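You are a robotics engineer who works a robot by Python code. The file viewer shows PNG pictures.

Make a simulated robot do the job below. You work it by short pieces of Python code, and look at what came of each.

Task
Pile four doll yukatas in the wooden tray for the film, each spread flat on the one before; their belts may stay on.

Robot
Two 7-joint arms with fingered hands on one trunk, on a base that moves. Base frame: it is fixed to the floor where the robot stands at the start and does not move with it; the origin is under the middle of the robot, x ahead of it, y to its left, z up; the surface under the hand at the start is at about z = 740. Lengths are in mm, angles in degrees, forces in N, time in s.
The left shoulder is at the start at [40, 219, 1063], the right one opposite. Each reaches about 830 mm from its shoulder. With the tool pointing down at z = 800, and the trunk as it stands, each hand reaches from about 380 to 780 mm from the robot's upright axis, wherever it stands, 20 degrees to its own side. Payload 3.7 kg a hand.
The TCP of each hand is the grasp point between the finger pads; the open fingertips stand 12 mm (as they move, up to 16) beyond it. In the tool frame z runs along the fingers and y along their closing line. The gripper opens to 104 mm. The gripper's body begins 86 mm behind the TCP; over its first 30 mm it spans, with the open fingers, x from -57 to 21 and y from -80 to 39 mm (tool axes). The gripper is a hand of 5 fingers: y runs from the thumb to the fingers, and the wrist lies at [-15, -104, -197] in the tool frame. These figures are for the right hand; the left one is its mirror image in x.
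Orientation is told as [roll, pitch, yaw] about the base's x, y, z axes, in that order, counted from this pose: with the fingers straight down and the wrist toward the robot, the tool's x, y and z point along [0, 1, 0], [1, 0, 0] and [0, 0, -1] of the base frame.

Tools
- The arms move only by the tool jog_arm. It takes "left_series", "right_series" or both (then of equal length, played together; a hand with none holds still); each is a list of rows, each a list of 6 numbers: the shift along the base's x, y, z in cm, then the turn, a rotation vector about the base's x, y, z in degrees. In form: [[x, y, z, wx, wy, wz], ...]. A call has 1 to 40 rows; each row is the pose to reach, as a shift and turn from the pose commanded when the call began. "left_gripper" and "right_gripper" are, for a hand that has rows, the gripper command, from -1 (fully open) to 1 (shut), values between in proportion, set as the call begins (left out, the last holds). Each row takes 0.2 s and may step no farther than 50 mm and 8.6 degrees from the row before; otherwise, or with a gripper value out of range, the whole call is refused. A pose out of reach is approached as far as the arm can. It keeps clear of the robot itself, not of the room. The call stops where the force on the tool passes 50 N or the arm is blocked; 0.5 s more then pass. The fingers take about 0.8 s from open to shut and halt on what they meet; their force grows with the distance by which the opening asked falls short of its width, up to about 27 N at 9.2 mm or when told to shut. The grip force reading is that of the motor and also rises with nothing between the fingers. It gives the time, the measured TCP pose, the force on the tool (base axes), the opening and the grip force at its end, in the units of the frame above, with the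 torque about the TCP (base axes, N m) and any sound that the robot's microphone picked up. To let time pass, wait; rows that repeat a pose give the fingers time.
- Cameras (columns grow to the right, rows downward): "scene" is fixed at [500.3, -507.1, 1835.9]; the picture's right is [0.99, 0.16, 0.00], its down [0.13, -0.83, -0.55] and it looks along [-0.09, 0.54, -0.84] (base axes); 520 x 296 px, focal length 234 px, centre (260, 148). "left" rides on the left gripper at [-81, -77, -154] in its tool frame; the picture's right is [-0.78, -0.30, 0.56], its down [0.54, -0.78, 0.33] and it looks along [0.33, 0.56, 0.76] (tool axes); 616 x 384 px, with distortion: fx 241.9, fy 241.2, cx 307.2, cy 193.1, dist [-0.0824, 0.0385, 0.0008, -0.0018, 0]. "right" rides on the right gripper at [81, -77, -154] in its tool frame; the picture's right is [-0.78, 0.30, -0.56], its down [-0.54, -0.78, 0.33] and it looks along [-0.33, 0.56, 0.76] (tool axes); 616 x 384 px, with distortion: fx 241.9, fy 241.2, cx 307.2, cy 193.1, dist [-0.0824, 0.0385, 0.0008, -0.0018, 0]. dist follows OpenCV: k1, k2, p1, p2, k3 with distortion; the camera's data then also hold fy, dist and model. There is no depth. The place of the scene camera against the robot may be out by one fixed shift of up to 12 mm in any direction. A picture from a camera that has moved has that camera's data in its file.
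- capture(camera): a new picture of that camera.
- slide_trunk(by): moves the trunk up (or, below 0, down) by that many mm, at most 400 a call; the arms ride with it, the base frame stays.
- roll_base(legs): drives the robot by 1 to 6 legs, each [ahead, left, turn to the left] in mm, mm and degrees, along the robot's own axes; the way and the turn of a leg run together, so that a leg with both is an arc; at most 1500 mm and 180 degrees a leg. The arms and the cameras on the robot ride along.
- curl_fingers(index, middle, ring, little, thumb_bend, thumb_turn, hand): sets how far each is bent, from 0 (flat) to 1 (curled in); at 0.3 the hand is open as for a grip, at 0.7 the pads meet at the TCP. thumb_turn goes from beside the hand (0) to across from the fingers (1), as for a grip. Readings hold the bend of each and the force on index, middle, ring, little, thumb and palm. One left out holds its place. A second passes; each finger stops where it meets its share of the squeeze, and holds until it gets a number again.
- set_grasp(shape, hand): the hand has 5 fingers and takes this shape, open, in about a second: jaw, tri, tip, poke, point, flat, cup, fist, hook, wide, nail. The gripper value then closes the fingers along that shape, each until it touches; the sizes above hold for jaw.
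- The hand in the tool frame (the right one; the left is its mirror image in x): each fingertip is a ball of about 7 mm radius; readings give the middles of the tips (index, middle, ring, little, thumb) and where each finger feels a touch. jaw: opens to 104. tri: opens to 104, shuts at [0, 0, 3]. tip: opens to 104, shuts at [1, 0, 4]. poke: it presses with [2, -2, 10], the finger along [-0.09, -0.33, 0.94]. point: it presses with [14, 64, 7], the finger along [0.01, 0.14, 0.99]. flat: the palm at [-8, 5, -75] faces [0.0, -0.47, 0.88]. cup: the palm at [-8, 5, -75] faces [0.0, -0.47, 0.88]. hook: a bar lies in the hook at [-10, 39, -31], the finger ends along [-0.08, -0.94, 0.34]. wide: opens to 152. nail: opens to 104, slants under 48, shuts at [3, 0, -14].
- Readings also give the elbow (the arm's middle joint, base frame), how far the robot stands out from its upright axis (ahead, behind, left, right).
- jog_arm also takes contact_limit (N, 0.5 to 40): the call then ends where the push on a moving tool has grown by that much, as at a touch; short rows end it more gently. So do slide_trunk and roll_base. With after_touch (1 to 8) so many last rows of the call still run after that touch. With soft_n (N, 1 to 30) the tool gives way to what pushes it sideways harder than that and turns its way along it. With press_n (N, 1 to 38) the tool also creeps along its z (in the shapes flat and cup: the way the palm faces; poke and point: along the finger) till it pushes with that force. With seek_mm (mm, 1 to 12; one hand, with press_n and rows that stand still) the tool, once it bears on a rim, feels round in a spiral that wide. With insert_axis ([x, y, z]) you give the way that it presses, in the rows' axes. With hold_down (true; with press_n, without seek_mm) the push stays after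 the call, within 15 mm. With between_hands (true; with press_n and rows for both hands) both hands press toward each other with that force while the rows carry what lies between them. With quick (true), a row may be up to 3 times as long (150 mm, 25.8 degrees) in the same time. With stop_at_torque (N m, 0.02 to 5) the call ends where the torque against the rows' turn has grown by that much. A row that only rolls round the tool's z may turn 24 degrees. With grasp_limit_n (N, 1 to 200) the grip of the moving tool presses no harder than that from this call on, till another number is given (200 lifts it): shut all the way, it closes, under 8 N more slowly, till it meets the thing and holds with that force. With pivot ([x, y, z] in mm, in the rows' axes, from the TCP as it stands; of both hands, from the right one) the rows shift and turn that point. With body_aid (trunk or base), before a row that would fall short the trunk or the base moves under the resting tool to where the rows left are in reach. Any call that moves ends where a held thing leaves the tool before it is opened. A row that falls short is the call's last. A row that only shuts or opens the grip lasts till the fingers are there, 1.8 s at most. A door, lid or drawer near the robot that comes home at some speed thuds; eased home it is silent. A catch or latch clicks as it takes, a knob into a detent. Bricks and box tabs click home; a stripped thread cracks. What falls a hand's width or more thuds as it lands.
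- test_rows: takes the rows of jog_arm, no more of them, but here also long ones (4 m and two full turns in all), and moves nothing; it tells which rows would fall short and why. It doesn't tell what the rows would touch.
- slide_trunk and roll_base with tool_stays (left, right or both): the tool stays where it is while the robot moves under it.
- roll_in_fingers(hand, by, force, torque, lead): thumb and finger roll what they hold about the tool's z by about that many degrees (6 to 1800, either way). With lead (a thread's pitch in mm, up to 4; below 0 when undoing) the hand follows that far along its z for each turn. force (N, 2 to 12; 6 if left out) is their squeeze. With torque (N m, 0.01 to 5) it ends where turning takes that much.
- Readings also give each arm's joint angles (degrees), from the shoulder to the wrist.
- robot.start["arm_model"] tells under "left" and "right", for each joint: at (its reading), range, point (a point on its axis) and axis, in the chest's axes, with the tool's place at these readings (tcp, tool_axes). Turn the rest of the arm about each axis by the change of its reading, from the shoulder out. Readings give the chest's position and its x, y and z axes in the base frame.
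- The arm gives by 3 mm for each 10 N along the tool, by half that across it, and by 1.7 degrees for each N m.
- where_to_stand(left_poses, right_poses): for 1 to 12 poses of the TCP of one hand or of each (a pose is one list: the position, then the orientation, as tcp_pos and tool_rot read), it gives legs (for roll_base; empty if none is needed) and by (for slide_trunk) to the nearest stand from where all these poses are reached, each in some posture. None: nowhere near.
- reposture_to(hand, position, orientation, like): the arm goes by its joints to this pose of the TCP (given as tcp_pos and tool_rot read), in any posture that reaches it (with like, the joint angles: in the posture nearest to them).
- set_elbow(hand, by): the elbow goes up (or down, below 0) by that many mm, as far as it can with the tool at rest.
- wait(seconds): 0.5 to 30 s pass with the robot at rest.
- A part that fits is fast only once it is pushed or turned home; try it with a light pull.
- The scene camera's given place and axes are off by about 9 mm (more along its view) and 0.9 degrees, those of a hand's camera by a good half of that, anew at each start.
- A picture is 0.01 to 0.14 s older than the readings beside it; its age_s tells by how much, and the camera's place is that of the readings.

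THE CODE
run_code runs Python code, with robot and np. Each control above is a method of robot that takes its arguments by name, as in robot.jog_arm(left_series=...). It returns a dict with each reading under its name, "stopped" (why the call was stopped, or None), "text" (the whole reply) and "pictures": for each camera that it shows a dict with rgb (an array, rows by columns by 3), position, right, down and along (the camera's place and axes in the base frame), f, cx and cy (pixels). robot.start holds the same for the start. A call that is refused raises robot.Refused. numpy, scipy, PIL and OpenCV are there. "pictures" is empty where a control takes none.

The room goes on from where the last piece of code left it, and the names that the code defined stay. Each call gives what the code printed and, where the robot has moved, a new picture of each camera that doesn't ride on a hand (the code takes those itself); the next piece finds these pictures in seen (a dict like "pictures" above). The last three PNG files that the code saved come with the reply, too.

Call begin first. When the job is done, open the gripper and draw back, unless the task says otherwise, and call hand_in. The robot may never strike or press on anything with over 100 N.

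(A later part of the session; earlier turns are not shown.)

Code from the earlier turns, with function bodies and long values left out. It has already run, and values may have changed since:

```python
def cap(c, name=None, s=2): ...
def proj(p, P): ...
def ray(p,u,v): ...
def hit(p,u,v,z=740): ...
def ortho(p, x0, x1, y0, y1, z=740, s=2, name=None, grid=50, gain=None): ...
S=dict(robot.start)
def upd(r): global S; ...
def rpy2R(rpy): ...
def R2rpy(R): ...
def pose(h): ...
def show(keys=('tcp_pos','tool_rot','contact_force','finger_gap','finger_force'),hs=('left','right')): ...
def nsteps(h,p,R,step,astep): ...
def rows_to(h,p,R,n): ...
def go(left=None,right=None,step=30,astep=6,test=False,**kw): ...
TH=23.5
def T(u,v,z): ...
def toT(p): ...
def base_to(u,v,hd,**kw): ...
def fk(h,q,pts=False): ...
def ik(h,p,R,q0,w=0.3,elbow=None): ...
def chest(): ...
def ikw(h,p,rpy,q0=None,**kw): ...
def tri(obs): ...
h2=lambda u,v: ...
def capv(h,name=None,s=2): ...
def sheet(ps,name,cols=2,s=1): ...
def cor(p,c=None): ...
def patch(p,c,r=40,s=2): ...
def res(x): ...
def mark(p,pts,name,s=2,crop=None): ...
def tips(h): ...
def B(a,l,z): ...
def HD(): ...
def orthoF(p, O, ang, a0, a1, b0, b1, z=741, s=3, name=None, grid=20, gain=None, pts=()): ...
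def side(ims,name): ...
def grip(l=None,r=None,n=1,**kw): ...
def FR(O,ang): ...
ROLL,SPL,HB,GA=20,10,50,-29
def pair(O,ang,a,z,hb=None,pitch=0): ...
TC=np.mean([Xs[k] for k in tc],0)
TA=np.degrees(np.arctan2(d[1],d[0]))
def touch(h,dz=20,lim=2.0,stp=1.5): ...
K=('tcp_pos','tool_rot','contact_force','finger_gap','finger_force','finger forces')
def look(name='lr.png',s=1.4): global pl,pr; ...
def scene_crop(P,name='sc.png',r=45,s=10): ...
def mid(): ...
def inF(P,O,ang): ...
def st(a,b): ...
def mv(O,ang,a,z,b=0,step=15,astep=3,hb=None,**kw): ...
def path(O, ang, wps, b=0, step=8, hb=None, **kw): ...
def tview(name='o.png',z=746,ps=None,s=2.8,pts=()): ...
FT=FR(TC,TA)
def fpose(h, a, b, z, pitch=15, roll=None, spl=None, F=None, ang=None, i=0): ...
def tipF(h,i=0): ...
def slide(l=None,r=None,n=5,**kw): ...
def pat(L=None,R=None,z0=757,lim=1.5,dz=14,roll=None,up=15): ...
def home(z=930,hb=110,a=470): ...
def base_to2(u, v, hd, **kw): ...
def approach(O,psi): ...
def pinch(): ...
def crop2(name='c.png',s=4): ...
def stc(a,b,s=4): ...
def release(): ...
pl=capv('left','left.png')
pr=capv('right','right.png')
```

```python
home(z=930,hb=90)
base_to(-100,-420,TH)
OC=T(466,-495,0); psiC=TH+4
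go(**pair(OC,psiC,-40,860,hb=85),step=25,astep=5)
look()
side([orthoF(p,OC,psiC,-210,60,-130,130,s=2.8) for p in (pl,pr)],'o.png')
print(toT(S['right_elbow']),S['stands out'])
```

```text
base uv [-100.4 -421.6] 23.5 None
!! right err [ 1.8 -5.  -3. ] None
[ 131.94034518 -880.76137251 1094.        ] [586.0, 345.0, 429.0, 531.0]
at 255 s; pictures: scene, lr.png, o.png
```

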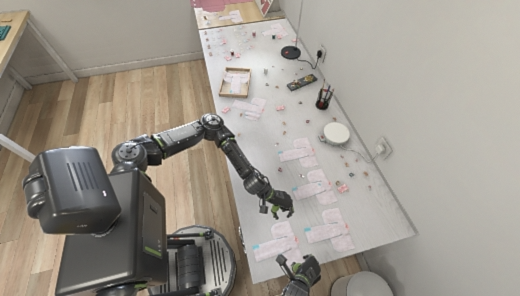

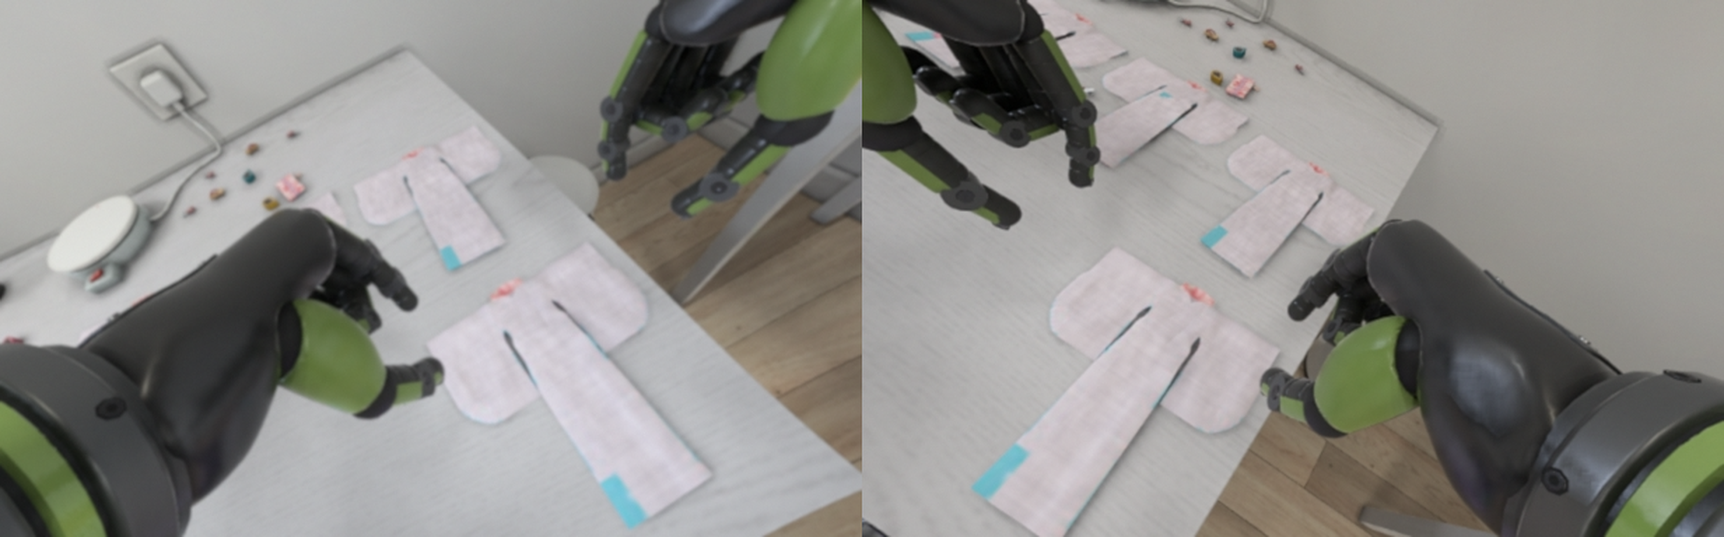

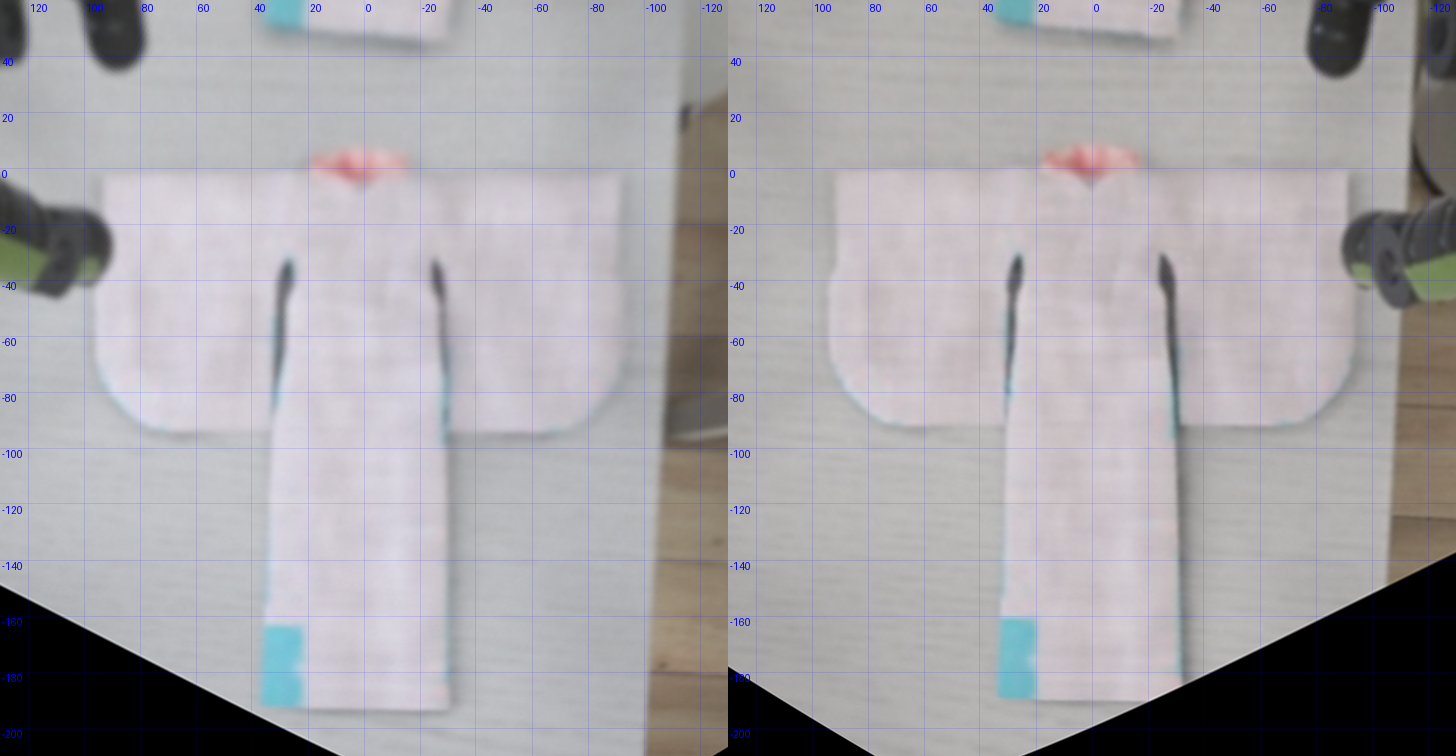

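```python
OC=FR(OC,psiC)(-1.5,1.5,0); HB=50
approach(OC,psiC)
pinch()
mC=inF(mid()[0],OC,psiC); print(mC,mid()[2]); HB=mid()[2]/2
look()
go(**pair(FR(OC,psiC)(0,mC[1],0),psiC,GA,795),step=6); show(K)
look('lr2.png')
```

```text
!! right err [-2.3  3.9  2.9] None
left stopped in row 9 (left hand): the force on the tool changed by as much as was asked; the commanded pose now lies on the row's line, as far along as the tool got [573.9, -238.4, 752.7] [0.2, -0.6, 1.8] [0.0, 0.0, 0.1, 0.0, 0.1, 0.1] tipz [748.8 750.4]
right stopped in row 9 (right hand): the force on the tool changed by as much as was asked; the commanded pose now lies on the row's line, as far along as the tool got [618.7, -322.8, 751.7] [-0.3, 0.0, 0.8] [0.1, 0.1, 0.0, 0.0, 0.0, 0.1] tipz [748.6 748.1]
[array([ -7.4,  45.6, 749.1]), array([-51. ,  53.4, 750.7]), array([ -7. , -41.7, 748.6]), array([-52.2, -51. , 748.1])]
t 265.8 stopped None base [75.9, -426.6, 23.5]
  left {'tcp_pos': [574.9, -236.6, 753.1], 'tool_rot': [-19.9, 0.2, 17.6], 'contact_force': [0.0, 0.6, 3.6], 'finger_gap': 32.0, 'finger_force': 0.1, 'finger forces': [0.1, 0.0, 0.1, 0.2, 0.0, 0.0]}
  right {'tcp_pos': [618.3, -322.5, 751.5], 'tool_rot': [19.9, -0.1, 37.7], 'contact_force': [0.7, -0.1, 2.2], 'finger_gap': 30.5, 'finger_force': 3.2, 'finger forces': [0.0, 0.0, 0.0, 0.1, 0.0, 0.0]}
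t 268.1 stopped None base [75.9, -426.6, 23.5]
  left {'tcp_pos': [575.1, -237.0, 753.6], 'tool_rot': [-20.0, 0.2, 17.7], 'contact_force': [-0.4, 0.1, 3.3], 'finger_gap': 0.0, 'finger_force': 7.9, 'finger forces': [0.1, 0.1, 0.0, 0.0, 0.1, 0.0]}
  right {'tcp_pos': [619.3, -322.2, 751.0], 'tool_rot': [19.9, 0.0, 37.7], 'contact_force': [0.3, -0.6, 2.5], 'finger_gap': 13.1, 'finger_force': 8.0, 'finger forces': [0.0, 0.0, 0.0, 0.0, 0.9, 0.0]}
[-28.2   1.  752.3] 96.01791499506741
!! left err [-2.2  1.9 -1.5] None
t 270.2 stopped None base [75.9, -426.6, 23.5]
  left {'tcp_pos': [572.2, -235.5, 793.5], 'tool_rot': [-20.0, 0.1, 17.7], 'contact_force': [-0.5, 1.0, 0.5], 'finger_gap': 0.0, 'finger_force': 8.1, 'finger forces': [0.0, 0.0, 0.0, 0.1, 0.1, 0.1]}
  right {'tcp_pos': [617.8, -322.8, 793.1], 'tool_rot': [20.0, 0.0, 37.7], 'contact_force': [0.2, -0.4, 0.0], 'finger_gap': 8.1, 'finger_force': 4.0, 'finger forces': [0.0, 0.1, 0.0, 0.0, 0.0, 0.1]}
at 270 s; pictures: scene, lr.png, lr2.png
```

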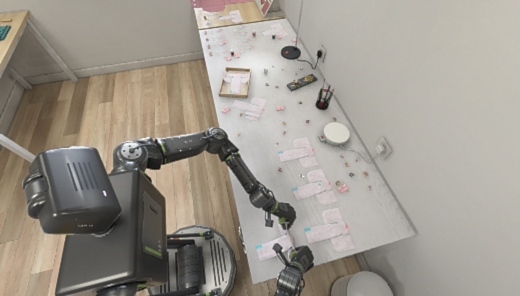

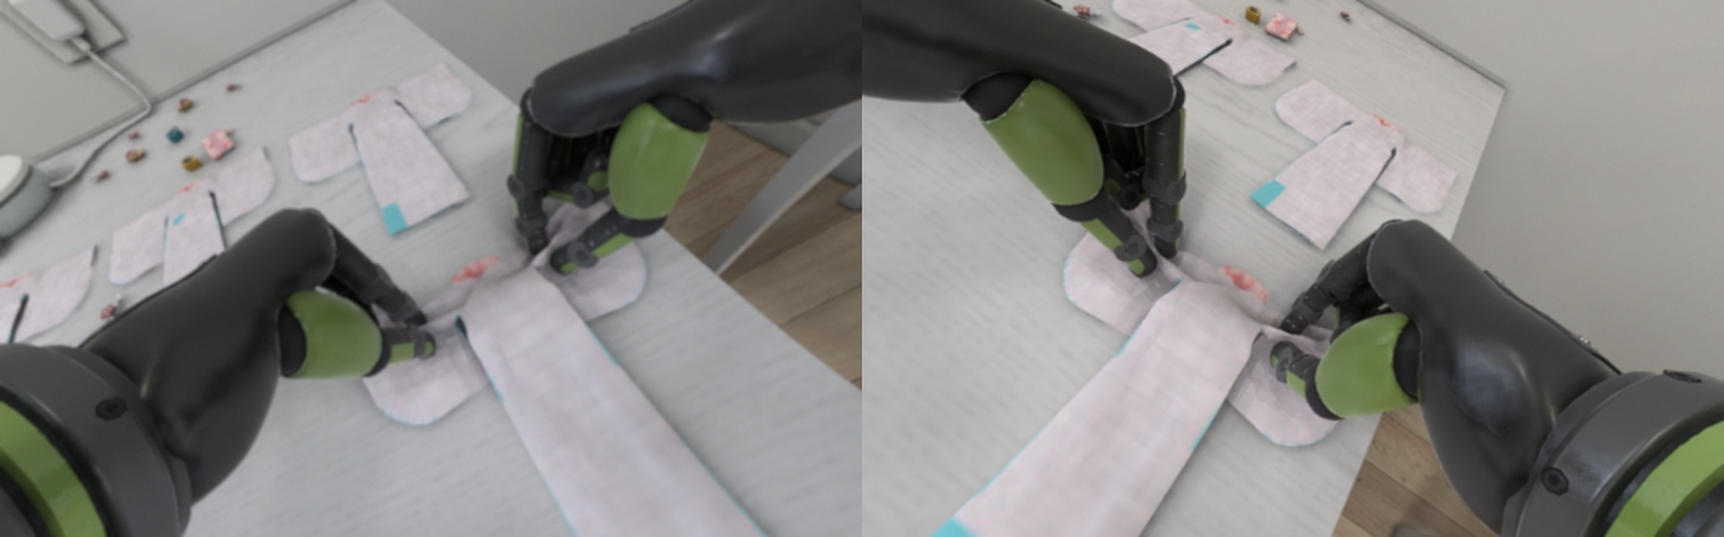

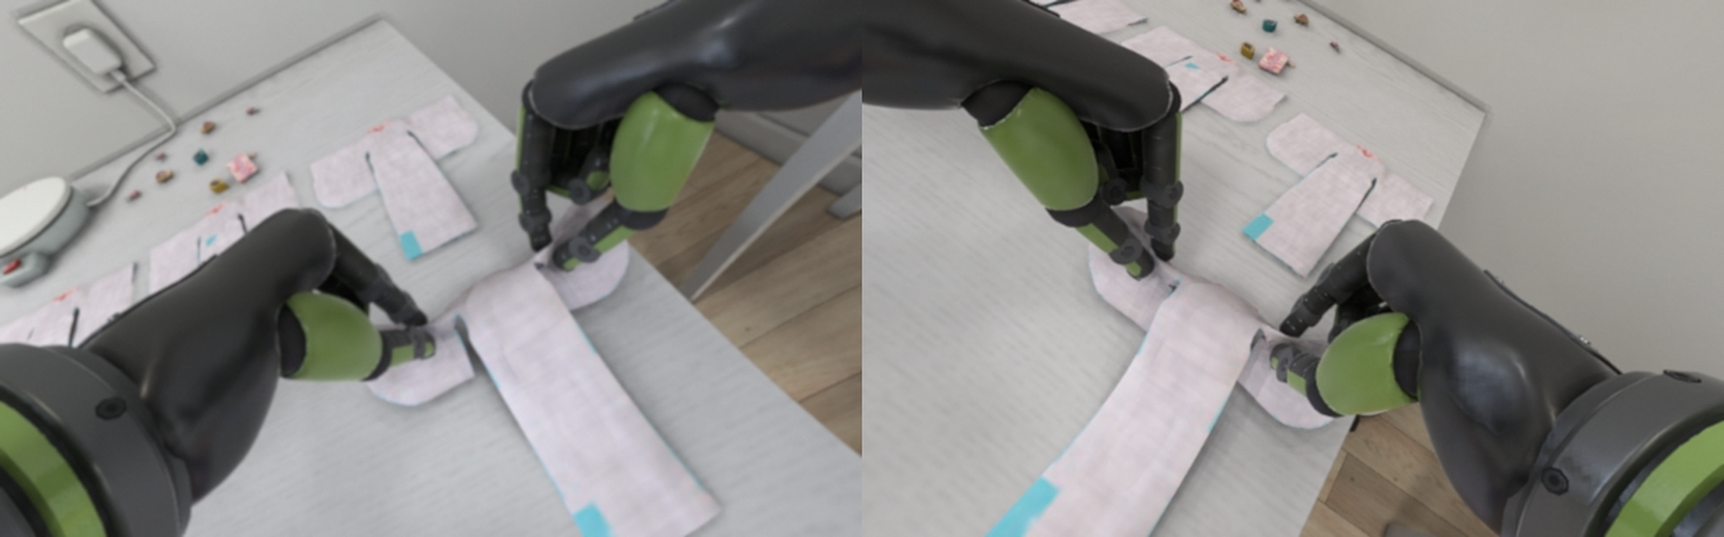

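```python
print(S['left_fingertips'],S['right_fingertips'],S['right_bend'])
grip(r=1,n=5,grasp_limit_n=8); show(K); print(S['right_fingertips'],S['right_bend'])
pl=capv('left'); pr=capv('right'); crop2()
```

```text
[[-1.1, 7.9, 4.8], [9.2, -2.1, -59.1], [25.4, -3.9, -65.9], [37.2, -6.4, -71.4], [0.1, -7.1, 4.6]] [[0.9, 7.5, 2.8], [-7.4, -3.3, -55.1], [-24.8, -6.4, -62.9], [-37.4, -6.0, -68.3], [-0.5, -10.2, 1.8]] [0.69, 0.98, 1.0, 1.0, 0.67, 1.0]
t 271.3 stopped None base [75.9, -426.6, 23.5]
  left {'tcp_pos': [572.3, -235.7, 793.2], 'tool_rot': [-19.8, 0.1, 17.7], 'contact_force': [0.0, 0.1, -0.1], 'finger_gap': 0.0, 'finger_force': 8.0, 'finger forces': [0.1, 0.0, 0.0, 0.0, 0.0, 0.0]}
  right {'tcp_pos': [617.9, -323.0, 792.9], 'tool_rot': [19.9, 0.0, 37.7], 'contact_force': [0.1, 0.9, -0.1], 'finger_gap': 8.1, 'finger_force': 3.4, 'finger forces': [0.0, 0.0, 0.1, 0.1, 0.0, 0.0]}
[[0.9, 7.5, 2.8], [-7.4, -3.3, -55.1], [-24.8, -6.4, -62.9], [-37.4, -6.0, -68.3], [-0.5, -10.2, 1.8]] [0.69, 0.98, 1.0, 1.0, 0.67, 1.0]
at 271 s; pictures: scene, c.png
```

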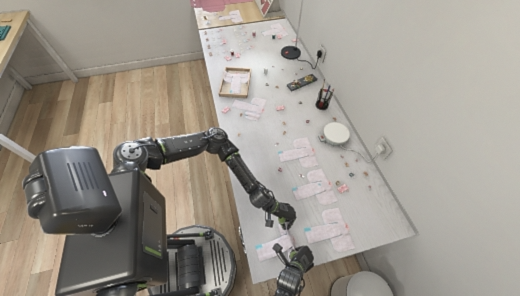

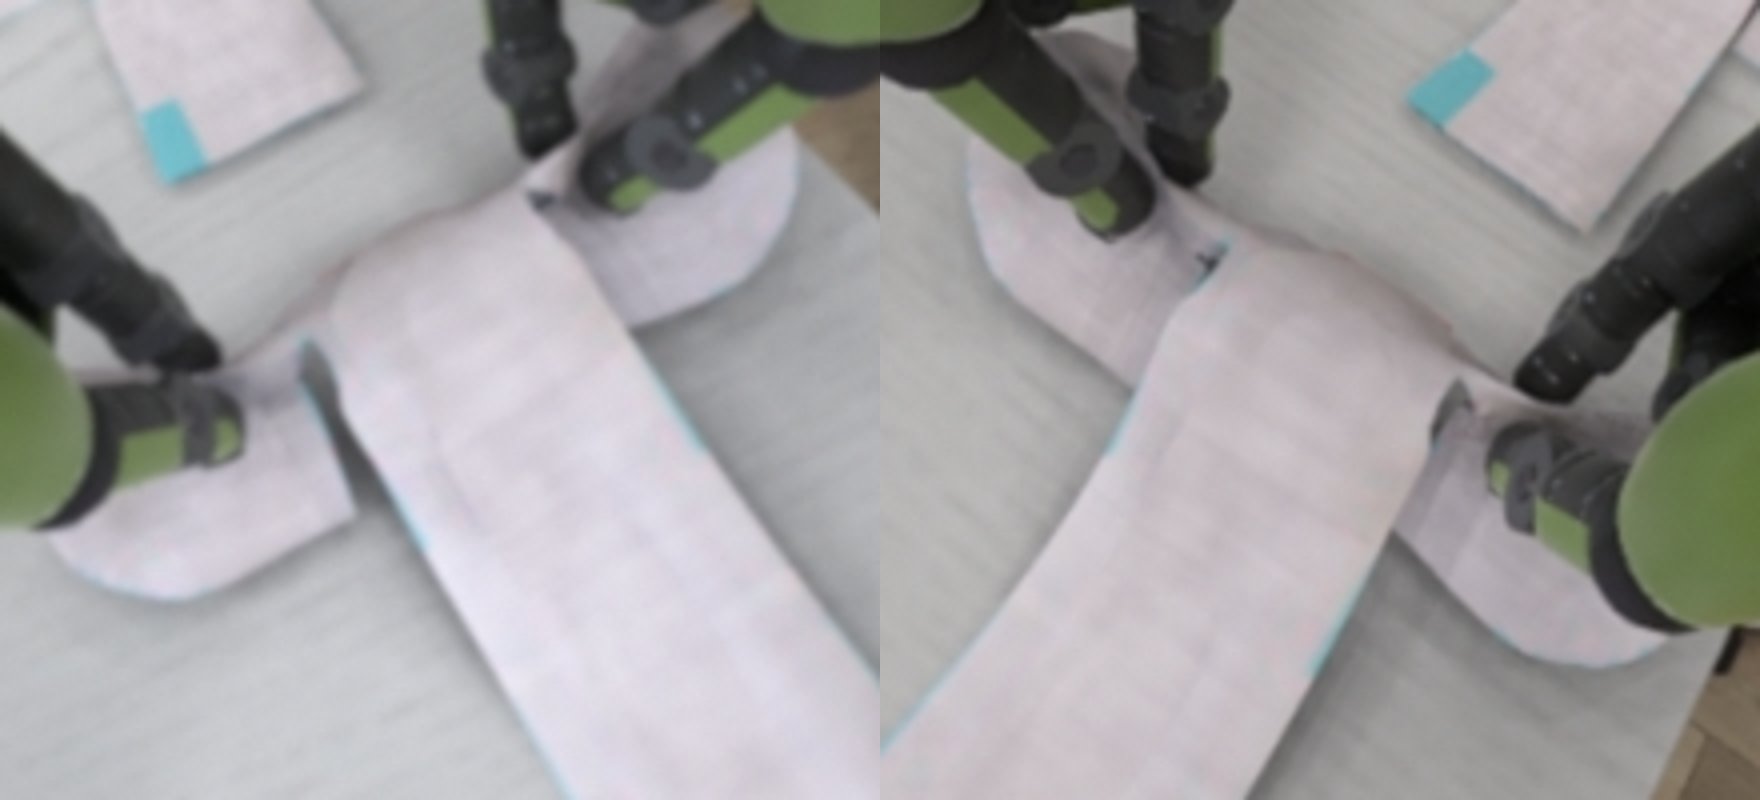

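```python
grip(r=1,n=5,grasp_limit_n=12); show(K); print(S['right_fingertips'])
go(**pair(FR(OC,psiC)(0,30,0),psiC,GA-60,975),step=15); show(K)
look()
```

```text
t 272.4 stopped None base [75.9, -426.6, 23.5]
  left {'tcp_pos': [572.3, -235.7, 793.2], 'tool_rot': [-19.8, 0.1, 17.7], 'contact_force': [-0.3, 0.3, -0.3], 'finger_gap': 0.0, 'finger_force': 7.9, 'finger forces': [0.0, 0.0, 0.0, 0.0, 0.0, 0.0]}
  right {'tcp_pos': [617.9, -323.0, 792.9], 'tool_rot': [19.9, 0.0, 37.7], 'contact_force': [0.1, -0.2, -0.2], 'finger_gap': 5.3, 'finger_force': 5.6, 'finger forces': [0.0, 0.0, 0.0, 0.0, 0.1, 0.1]}
[[0.8, 8.1, 3.8], [-8.6, -2.5, -58.7], [-25.9, -4.9, -64.6], [-36.9, -6.1, -70.6], [0.4, -7.9, 2.4]]
t 275.5 stopped None base [75.9, -426.6, 23.5]
  left {'tcp_pos': [507.6, -240.3, 975.2], 'tool_rot': [-19.9, 0.0, 17.2], 'contact_force': [0.3, -0.3, 0.1], 'finger_gap': 0.0, 'finger_force': 8.0, 'finger forces': [0.1, 0.0, 0.0, 0.0, 0.0, 0.1]}
  right {'tcp_pos': [550.7, -326.0, 976.7], 'tool_rot': [20.0, -0.2, 37.2], 'contact_force': [0.3, -1.1, 0.7], 'finger_gap': 5.3, 'finger_force': 4.8, 'finger forces': [0.0, 0.0, 0.0, 0.0, 0.1, 0.0]}
at 276 s; pictures: scene, lr.png
```

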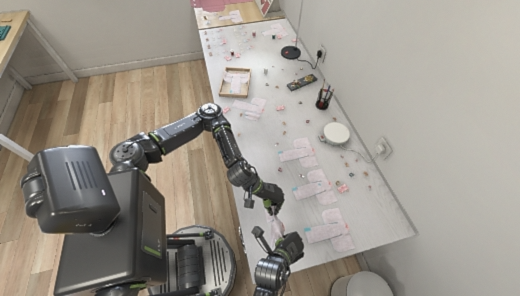

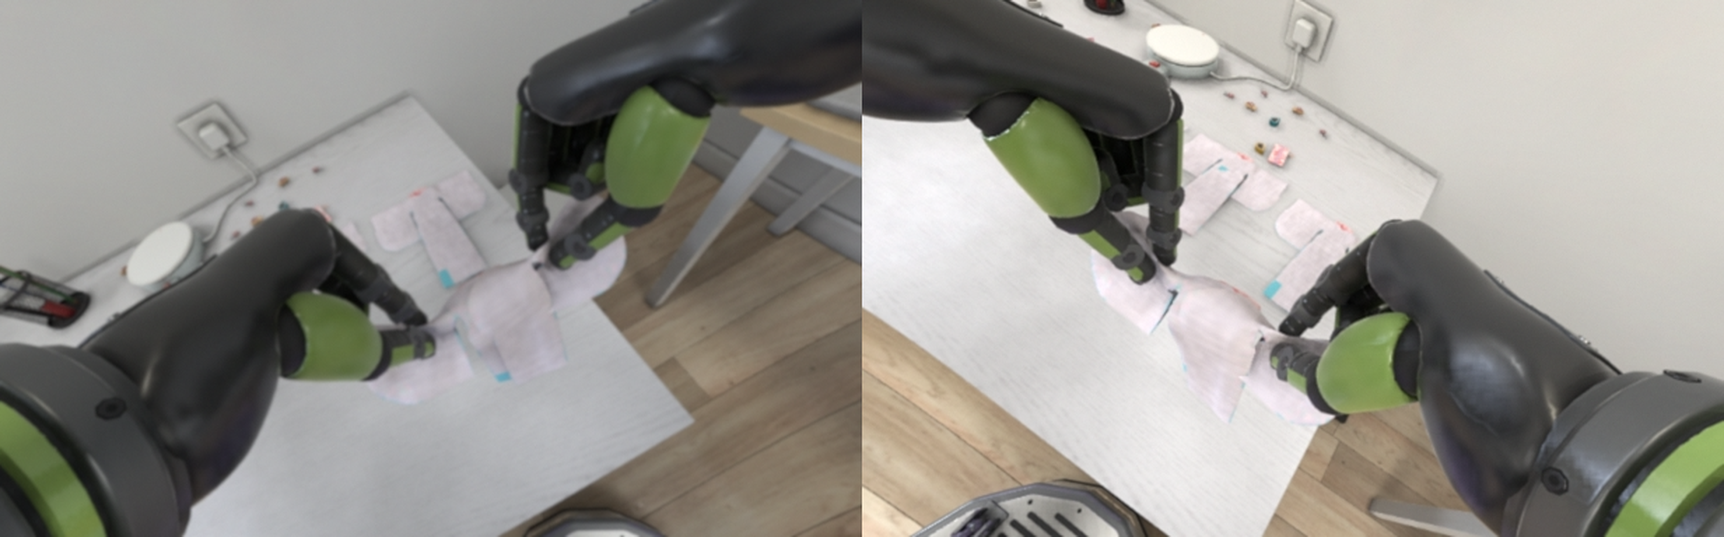

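```python
base_to(-90,-150,HD())
base_to(15,225,74)
mv(TC,TA,-70,950); show()
upd(robot.wait(seconds=1.5))
pl=capv('left'); pr=capv('right'); crop2()
```

```text
base uv [ -88.2 -147.5] 22.5 None
base uv [ 14.8 223.4] 73.4 None
t 285.6 stopped None base [-75.5, 210.8, 73.4]
  left {'tcp_pos': [105.2, 580.3, 950.4], 'tool_rot': [-19.9, 0.1, 84.8], 'contact_force': [0.0, -0.3, -0.2], 'finger_gap': 0.0, 'finger_force': 7.7}
  right {'tcp_pos': [199.4, 590.4, 951.9], 'tool_rot': [20.1, 0.0, 104.8], 'contact_force': [0.2, 0.4, -0.6], 'finger_gap': 5.4, 'finger_force': 5.1}
at 287 s; pictures: scene, c.png
```

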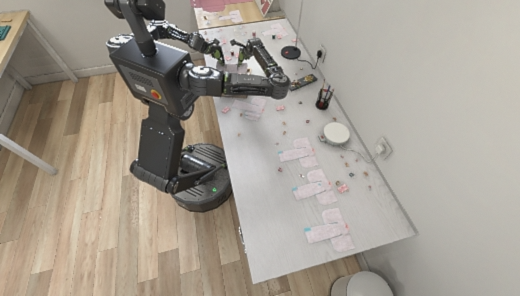

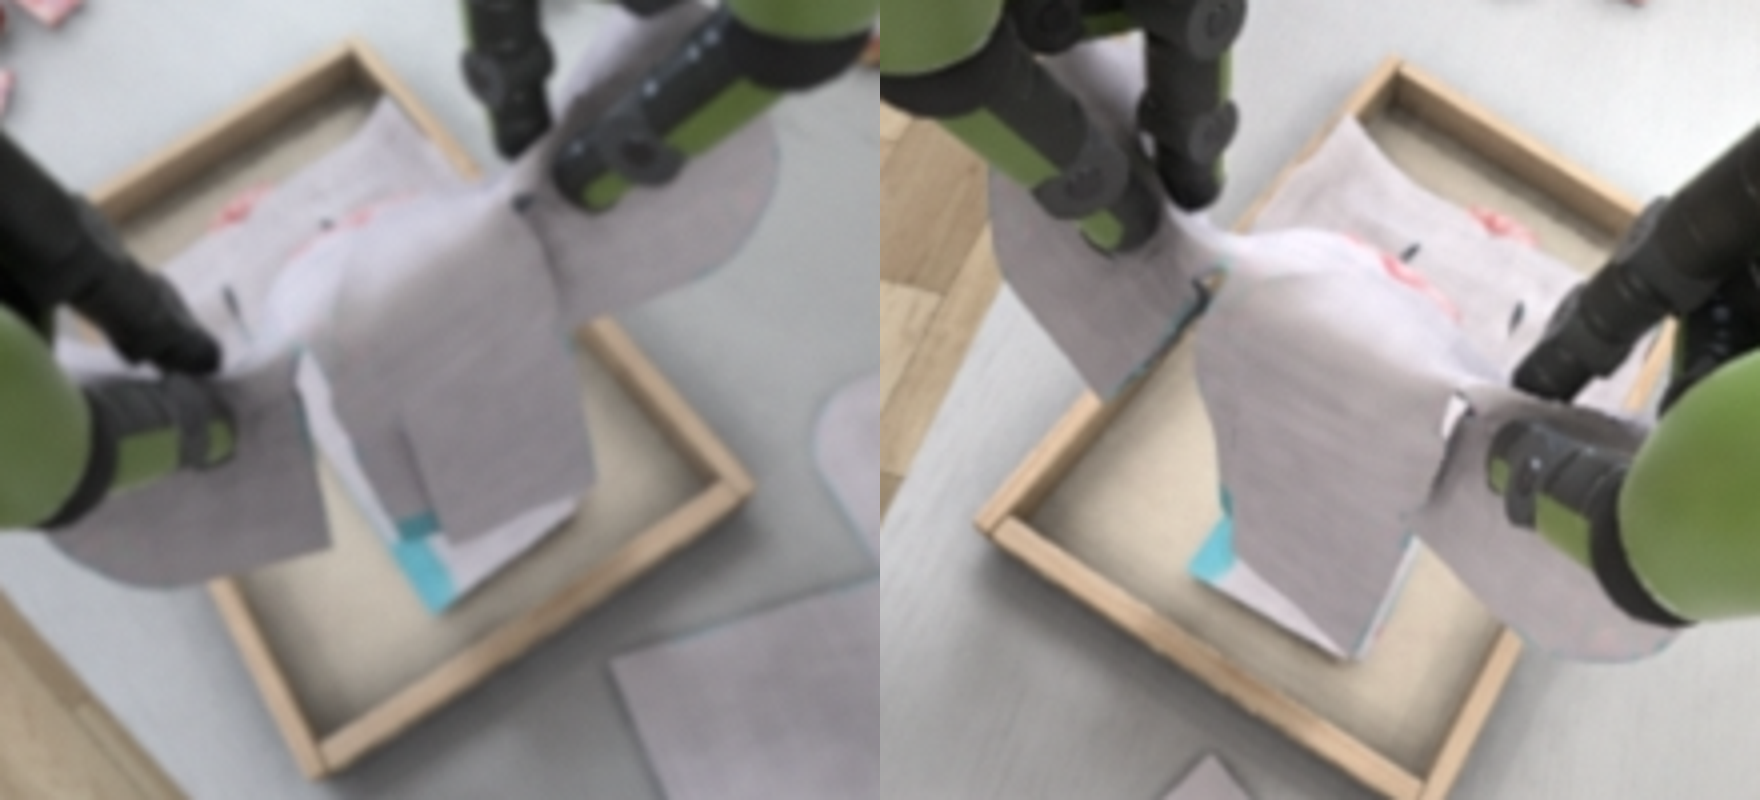

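```python
print(stc((449,546),(1237,552)),stc((597,483),(1352,658)),stc((438,614),(1188,573)))
path(TC,TA,[(-77,940,0),(-77,920,0),(-62,898,0),(-42,873,0),(-20,850,0)])
pl=capv('left'); pr=capv('right'); crop2(); tview(z=750)
```

```text
(array([-92.5,  11.5, 770.7]), [0.3, 0.3]) (array([-103.4,  -40.8,  784.9]), [0.9, 0.9]) (array([-103.2,   26.6,  732.5]), [1.3, 1.3])
mid [-19.9   0.6 849.6] 95.2 None [0.5, -0.2, -0.6] [0.5, -0.6, -0.3]
at 292 s; pictures: scene, c.png, o.png
```

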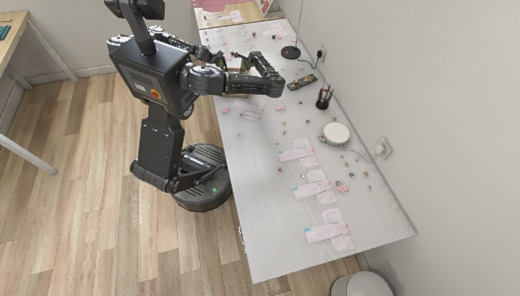

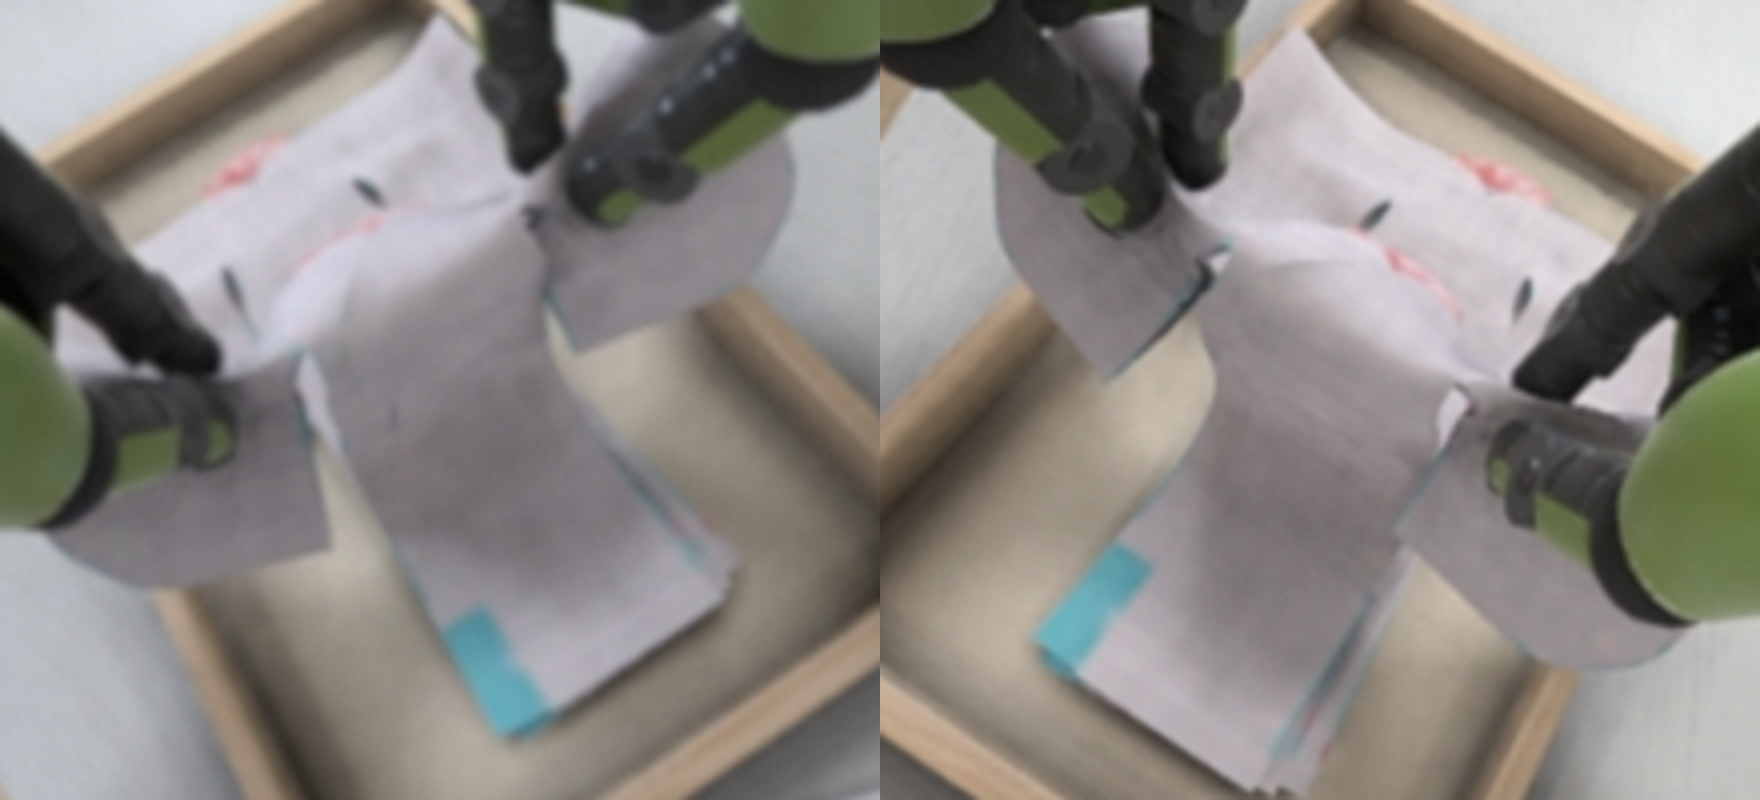

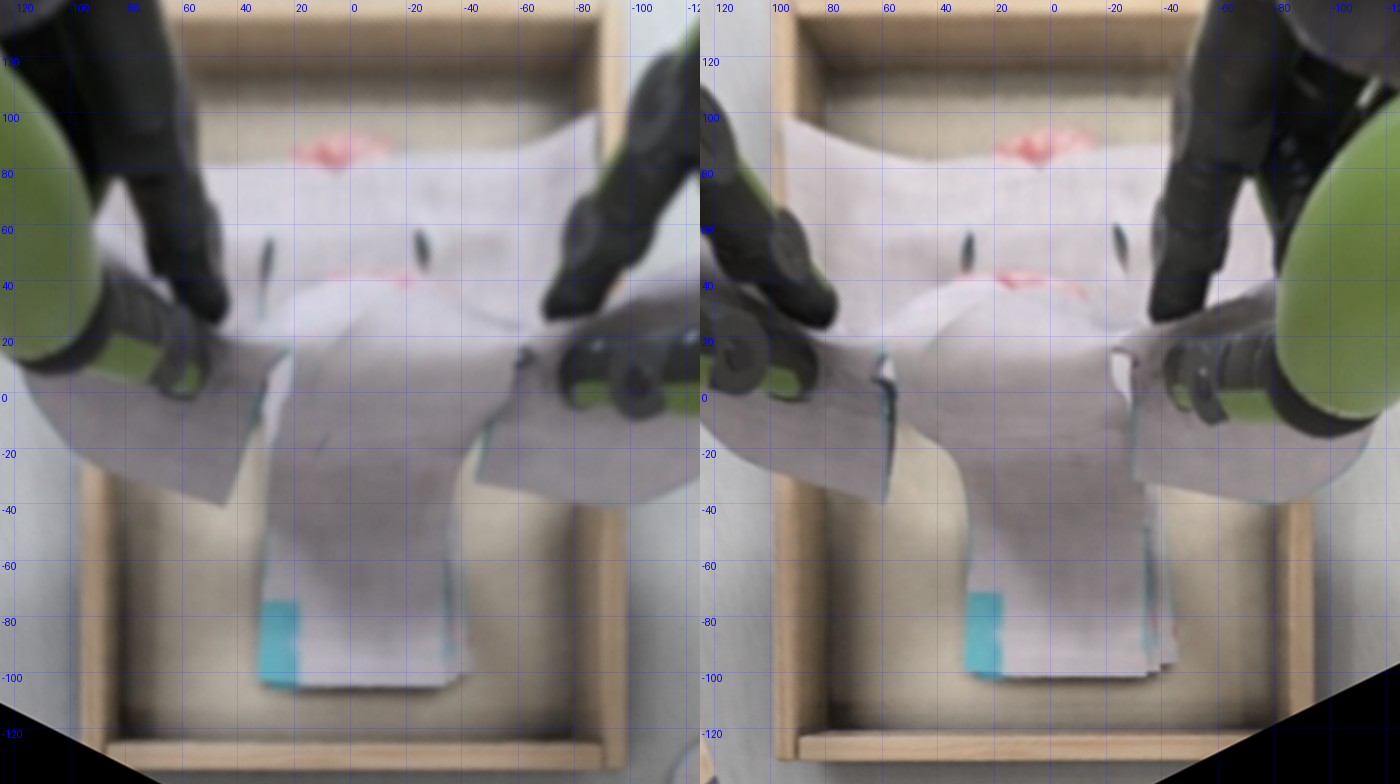

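```python
path(TC,TA,[(2,829,-1),(24,807,-1),(42,794,-1),(55,788,-1),(64,784,-1)],step=6)
look('lr0.png')
go(**pair(FT(0,-1,0),TA,65,784,pitch=-22),step=5,astep=3)
pl=capv('left'); pr=capv('right'); crop2(); tview(z=750)
```

```text
mid [ 64.1  -0.4 783.5] 97.0 None [0.2, 0.3, 0.4] [-0.2, -0.4, 0.2]
at 298 s; pictures: scene, lr0.png, c.png, o.png
```

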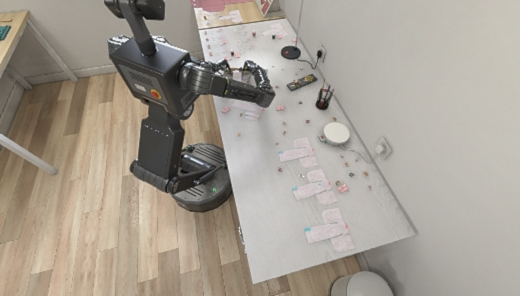

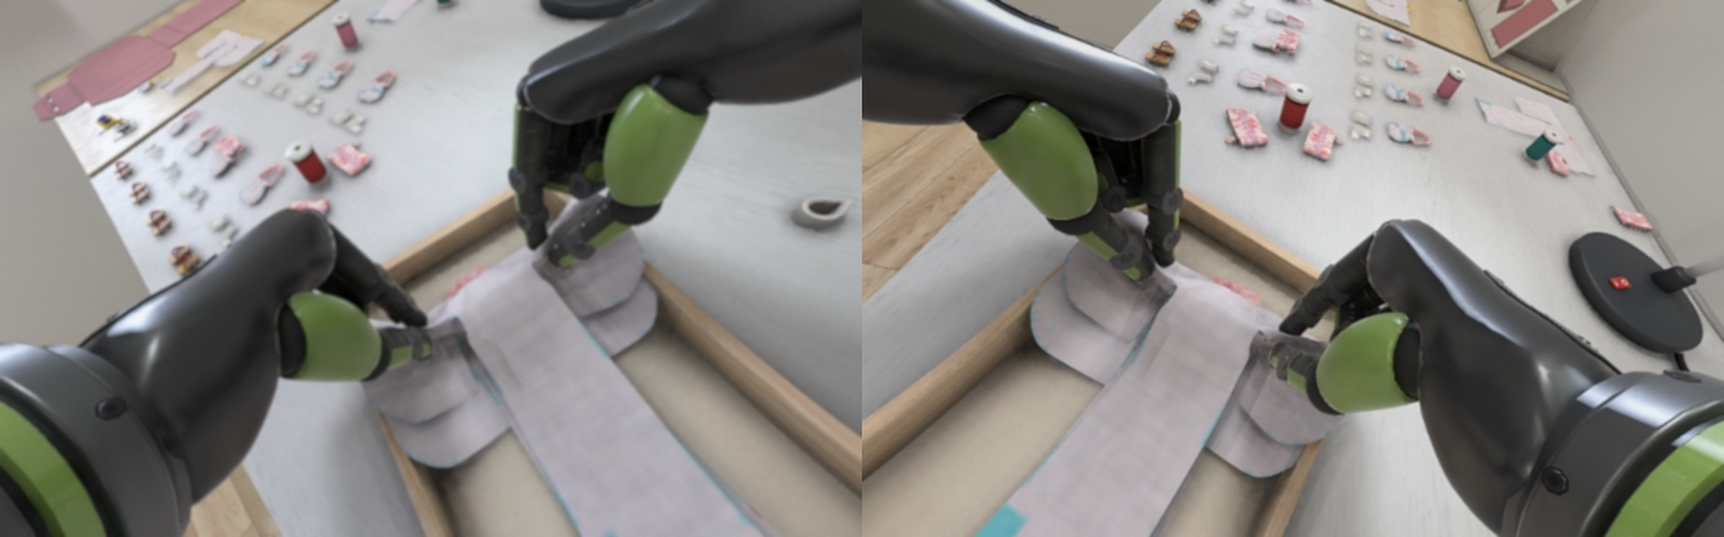

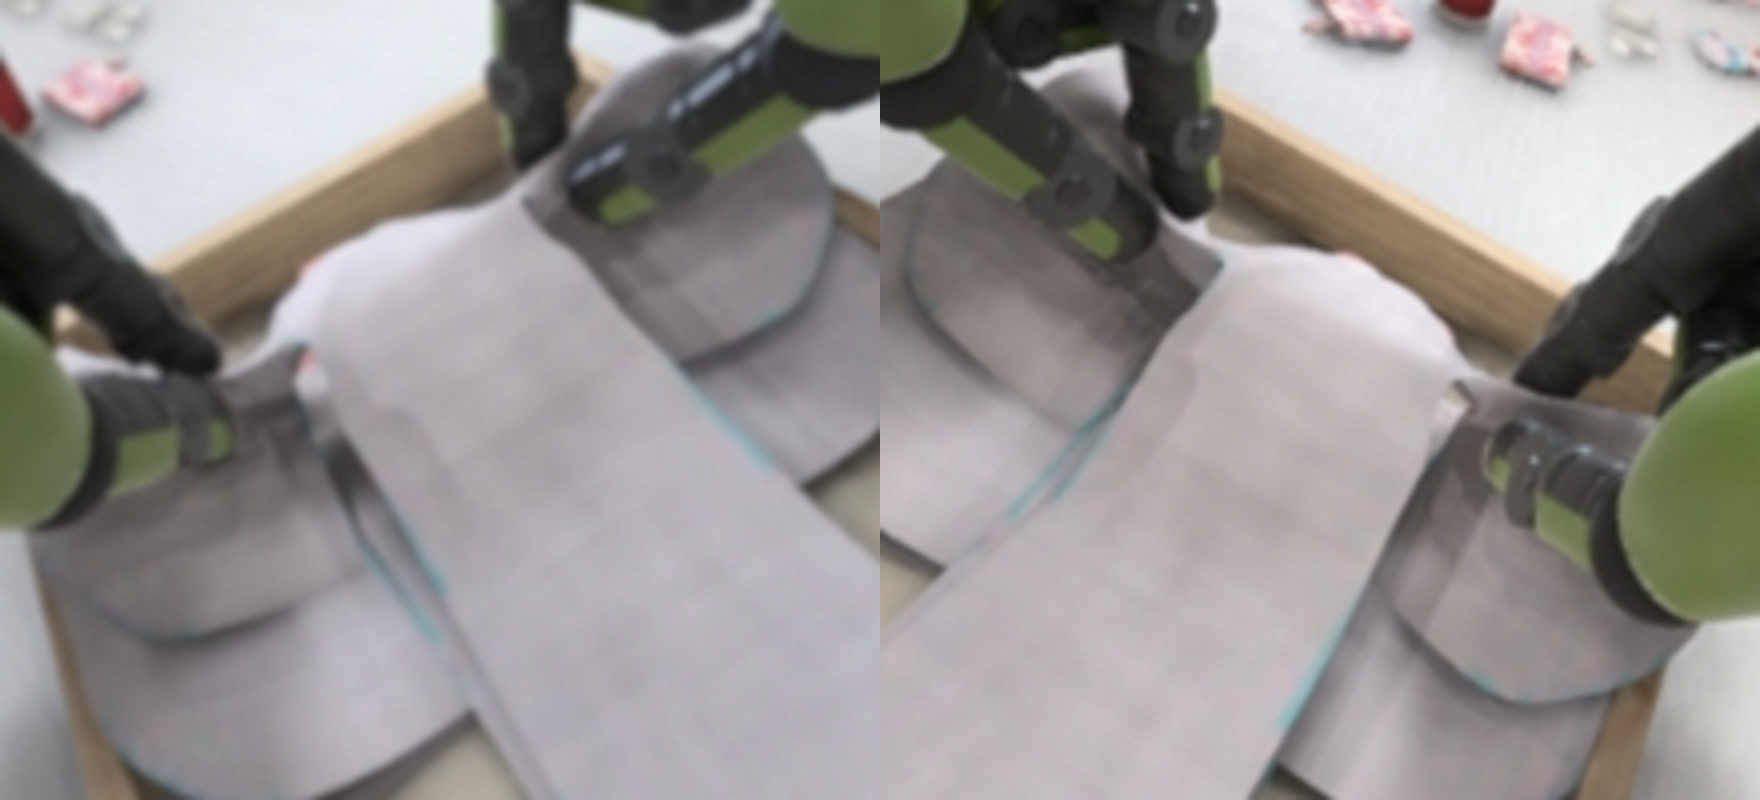

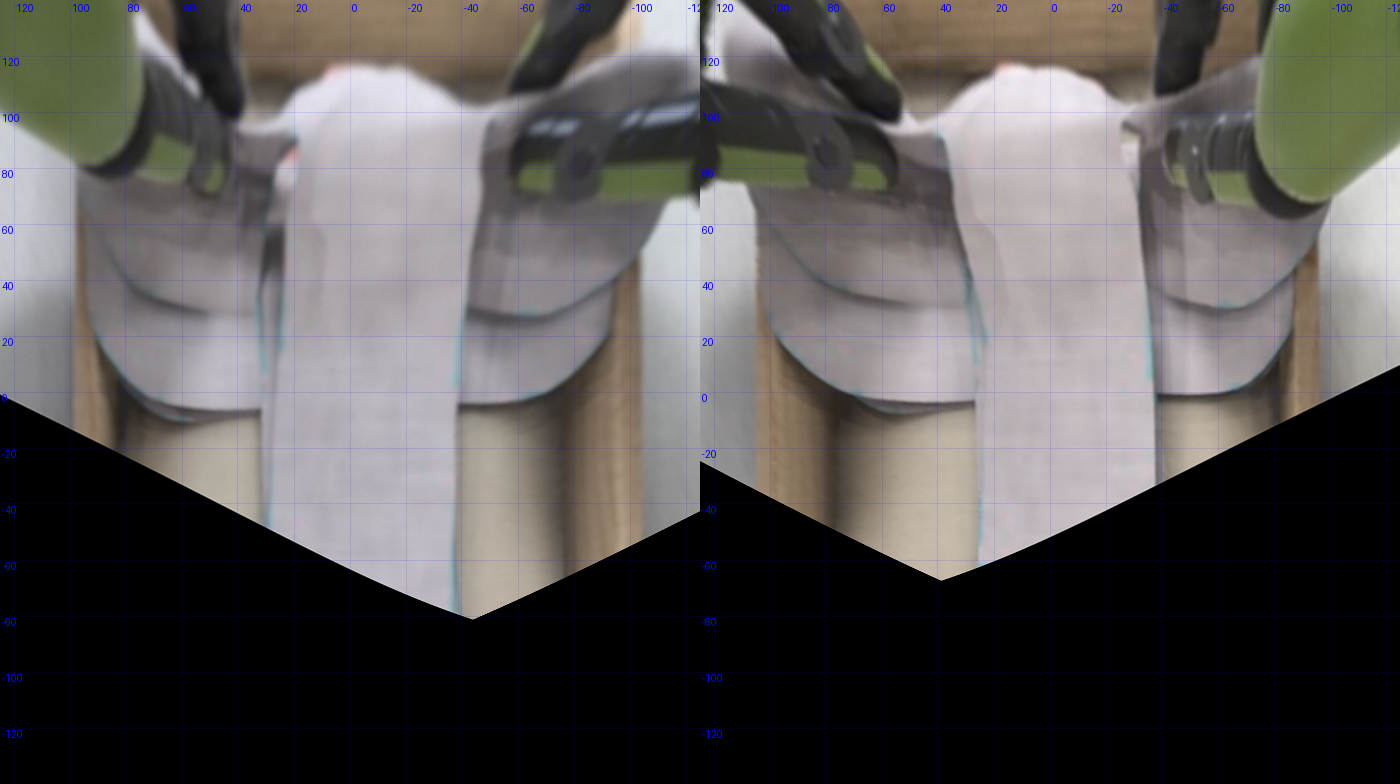

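```python
go(**pair(FT(0,1,0),TA,64,770,pitch=-22),step=4)
go(**pair(FT(0,1,0),TA,63,767,pitch=0),step=4,astep=3)
print(inF(mid()[0],TC,TA),mid()[2])
pl=capv('left'); pr=capv('right'); crop2(); tview(z=750)
```

```text
[ 63.2   1.5 767.4] 96.9745327392713
at 302 s; pictures: scene, c.png, o.png
```

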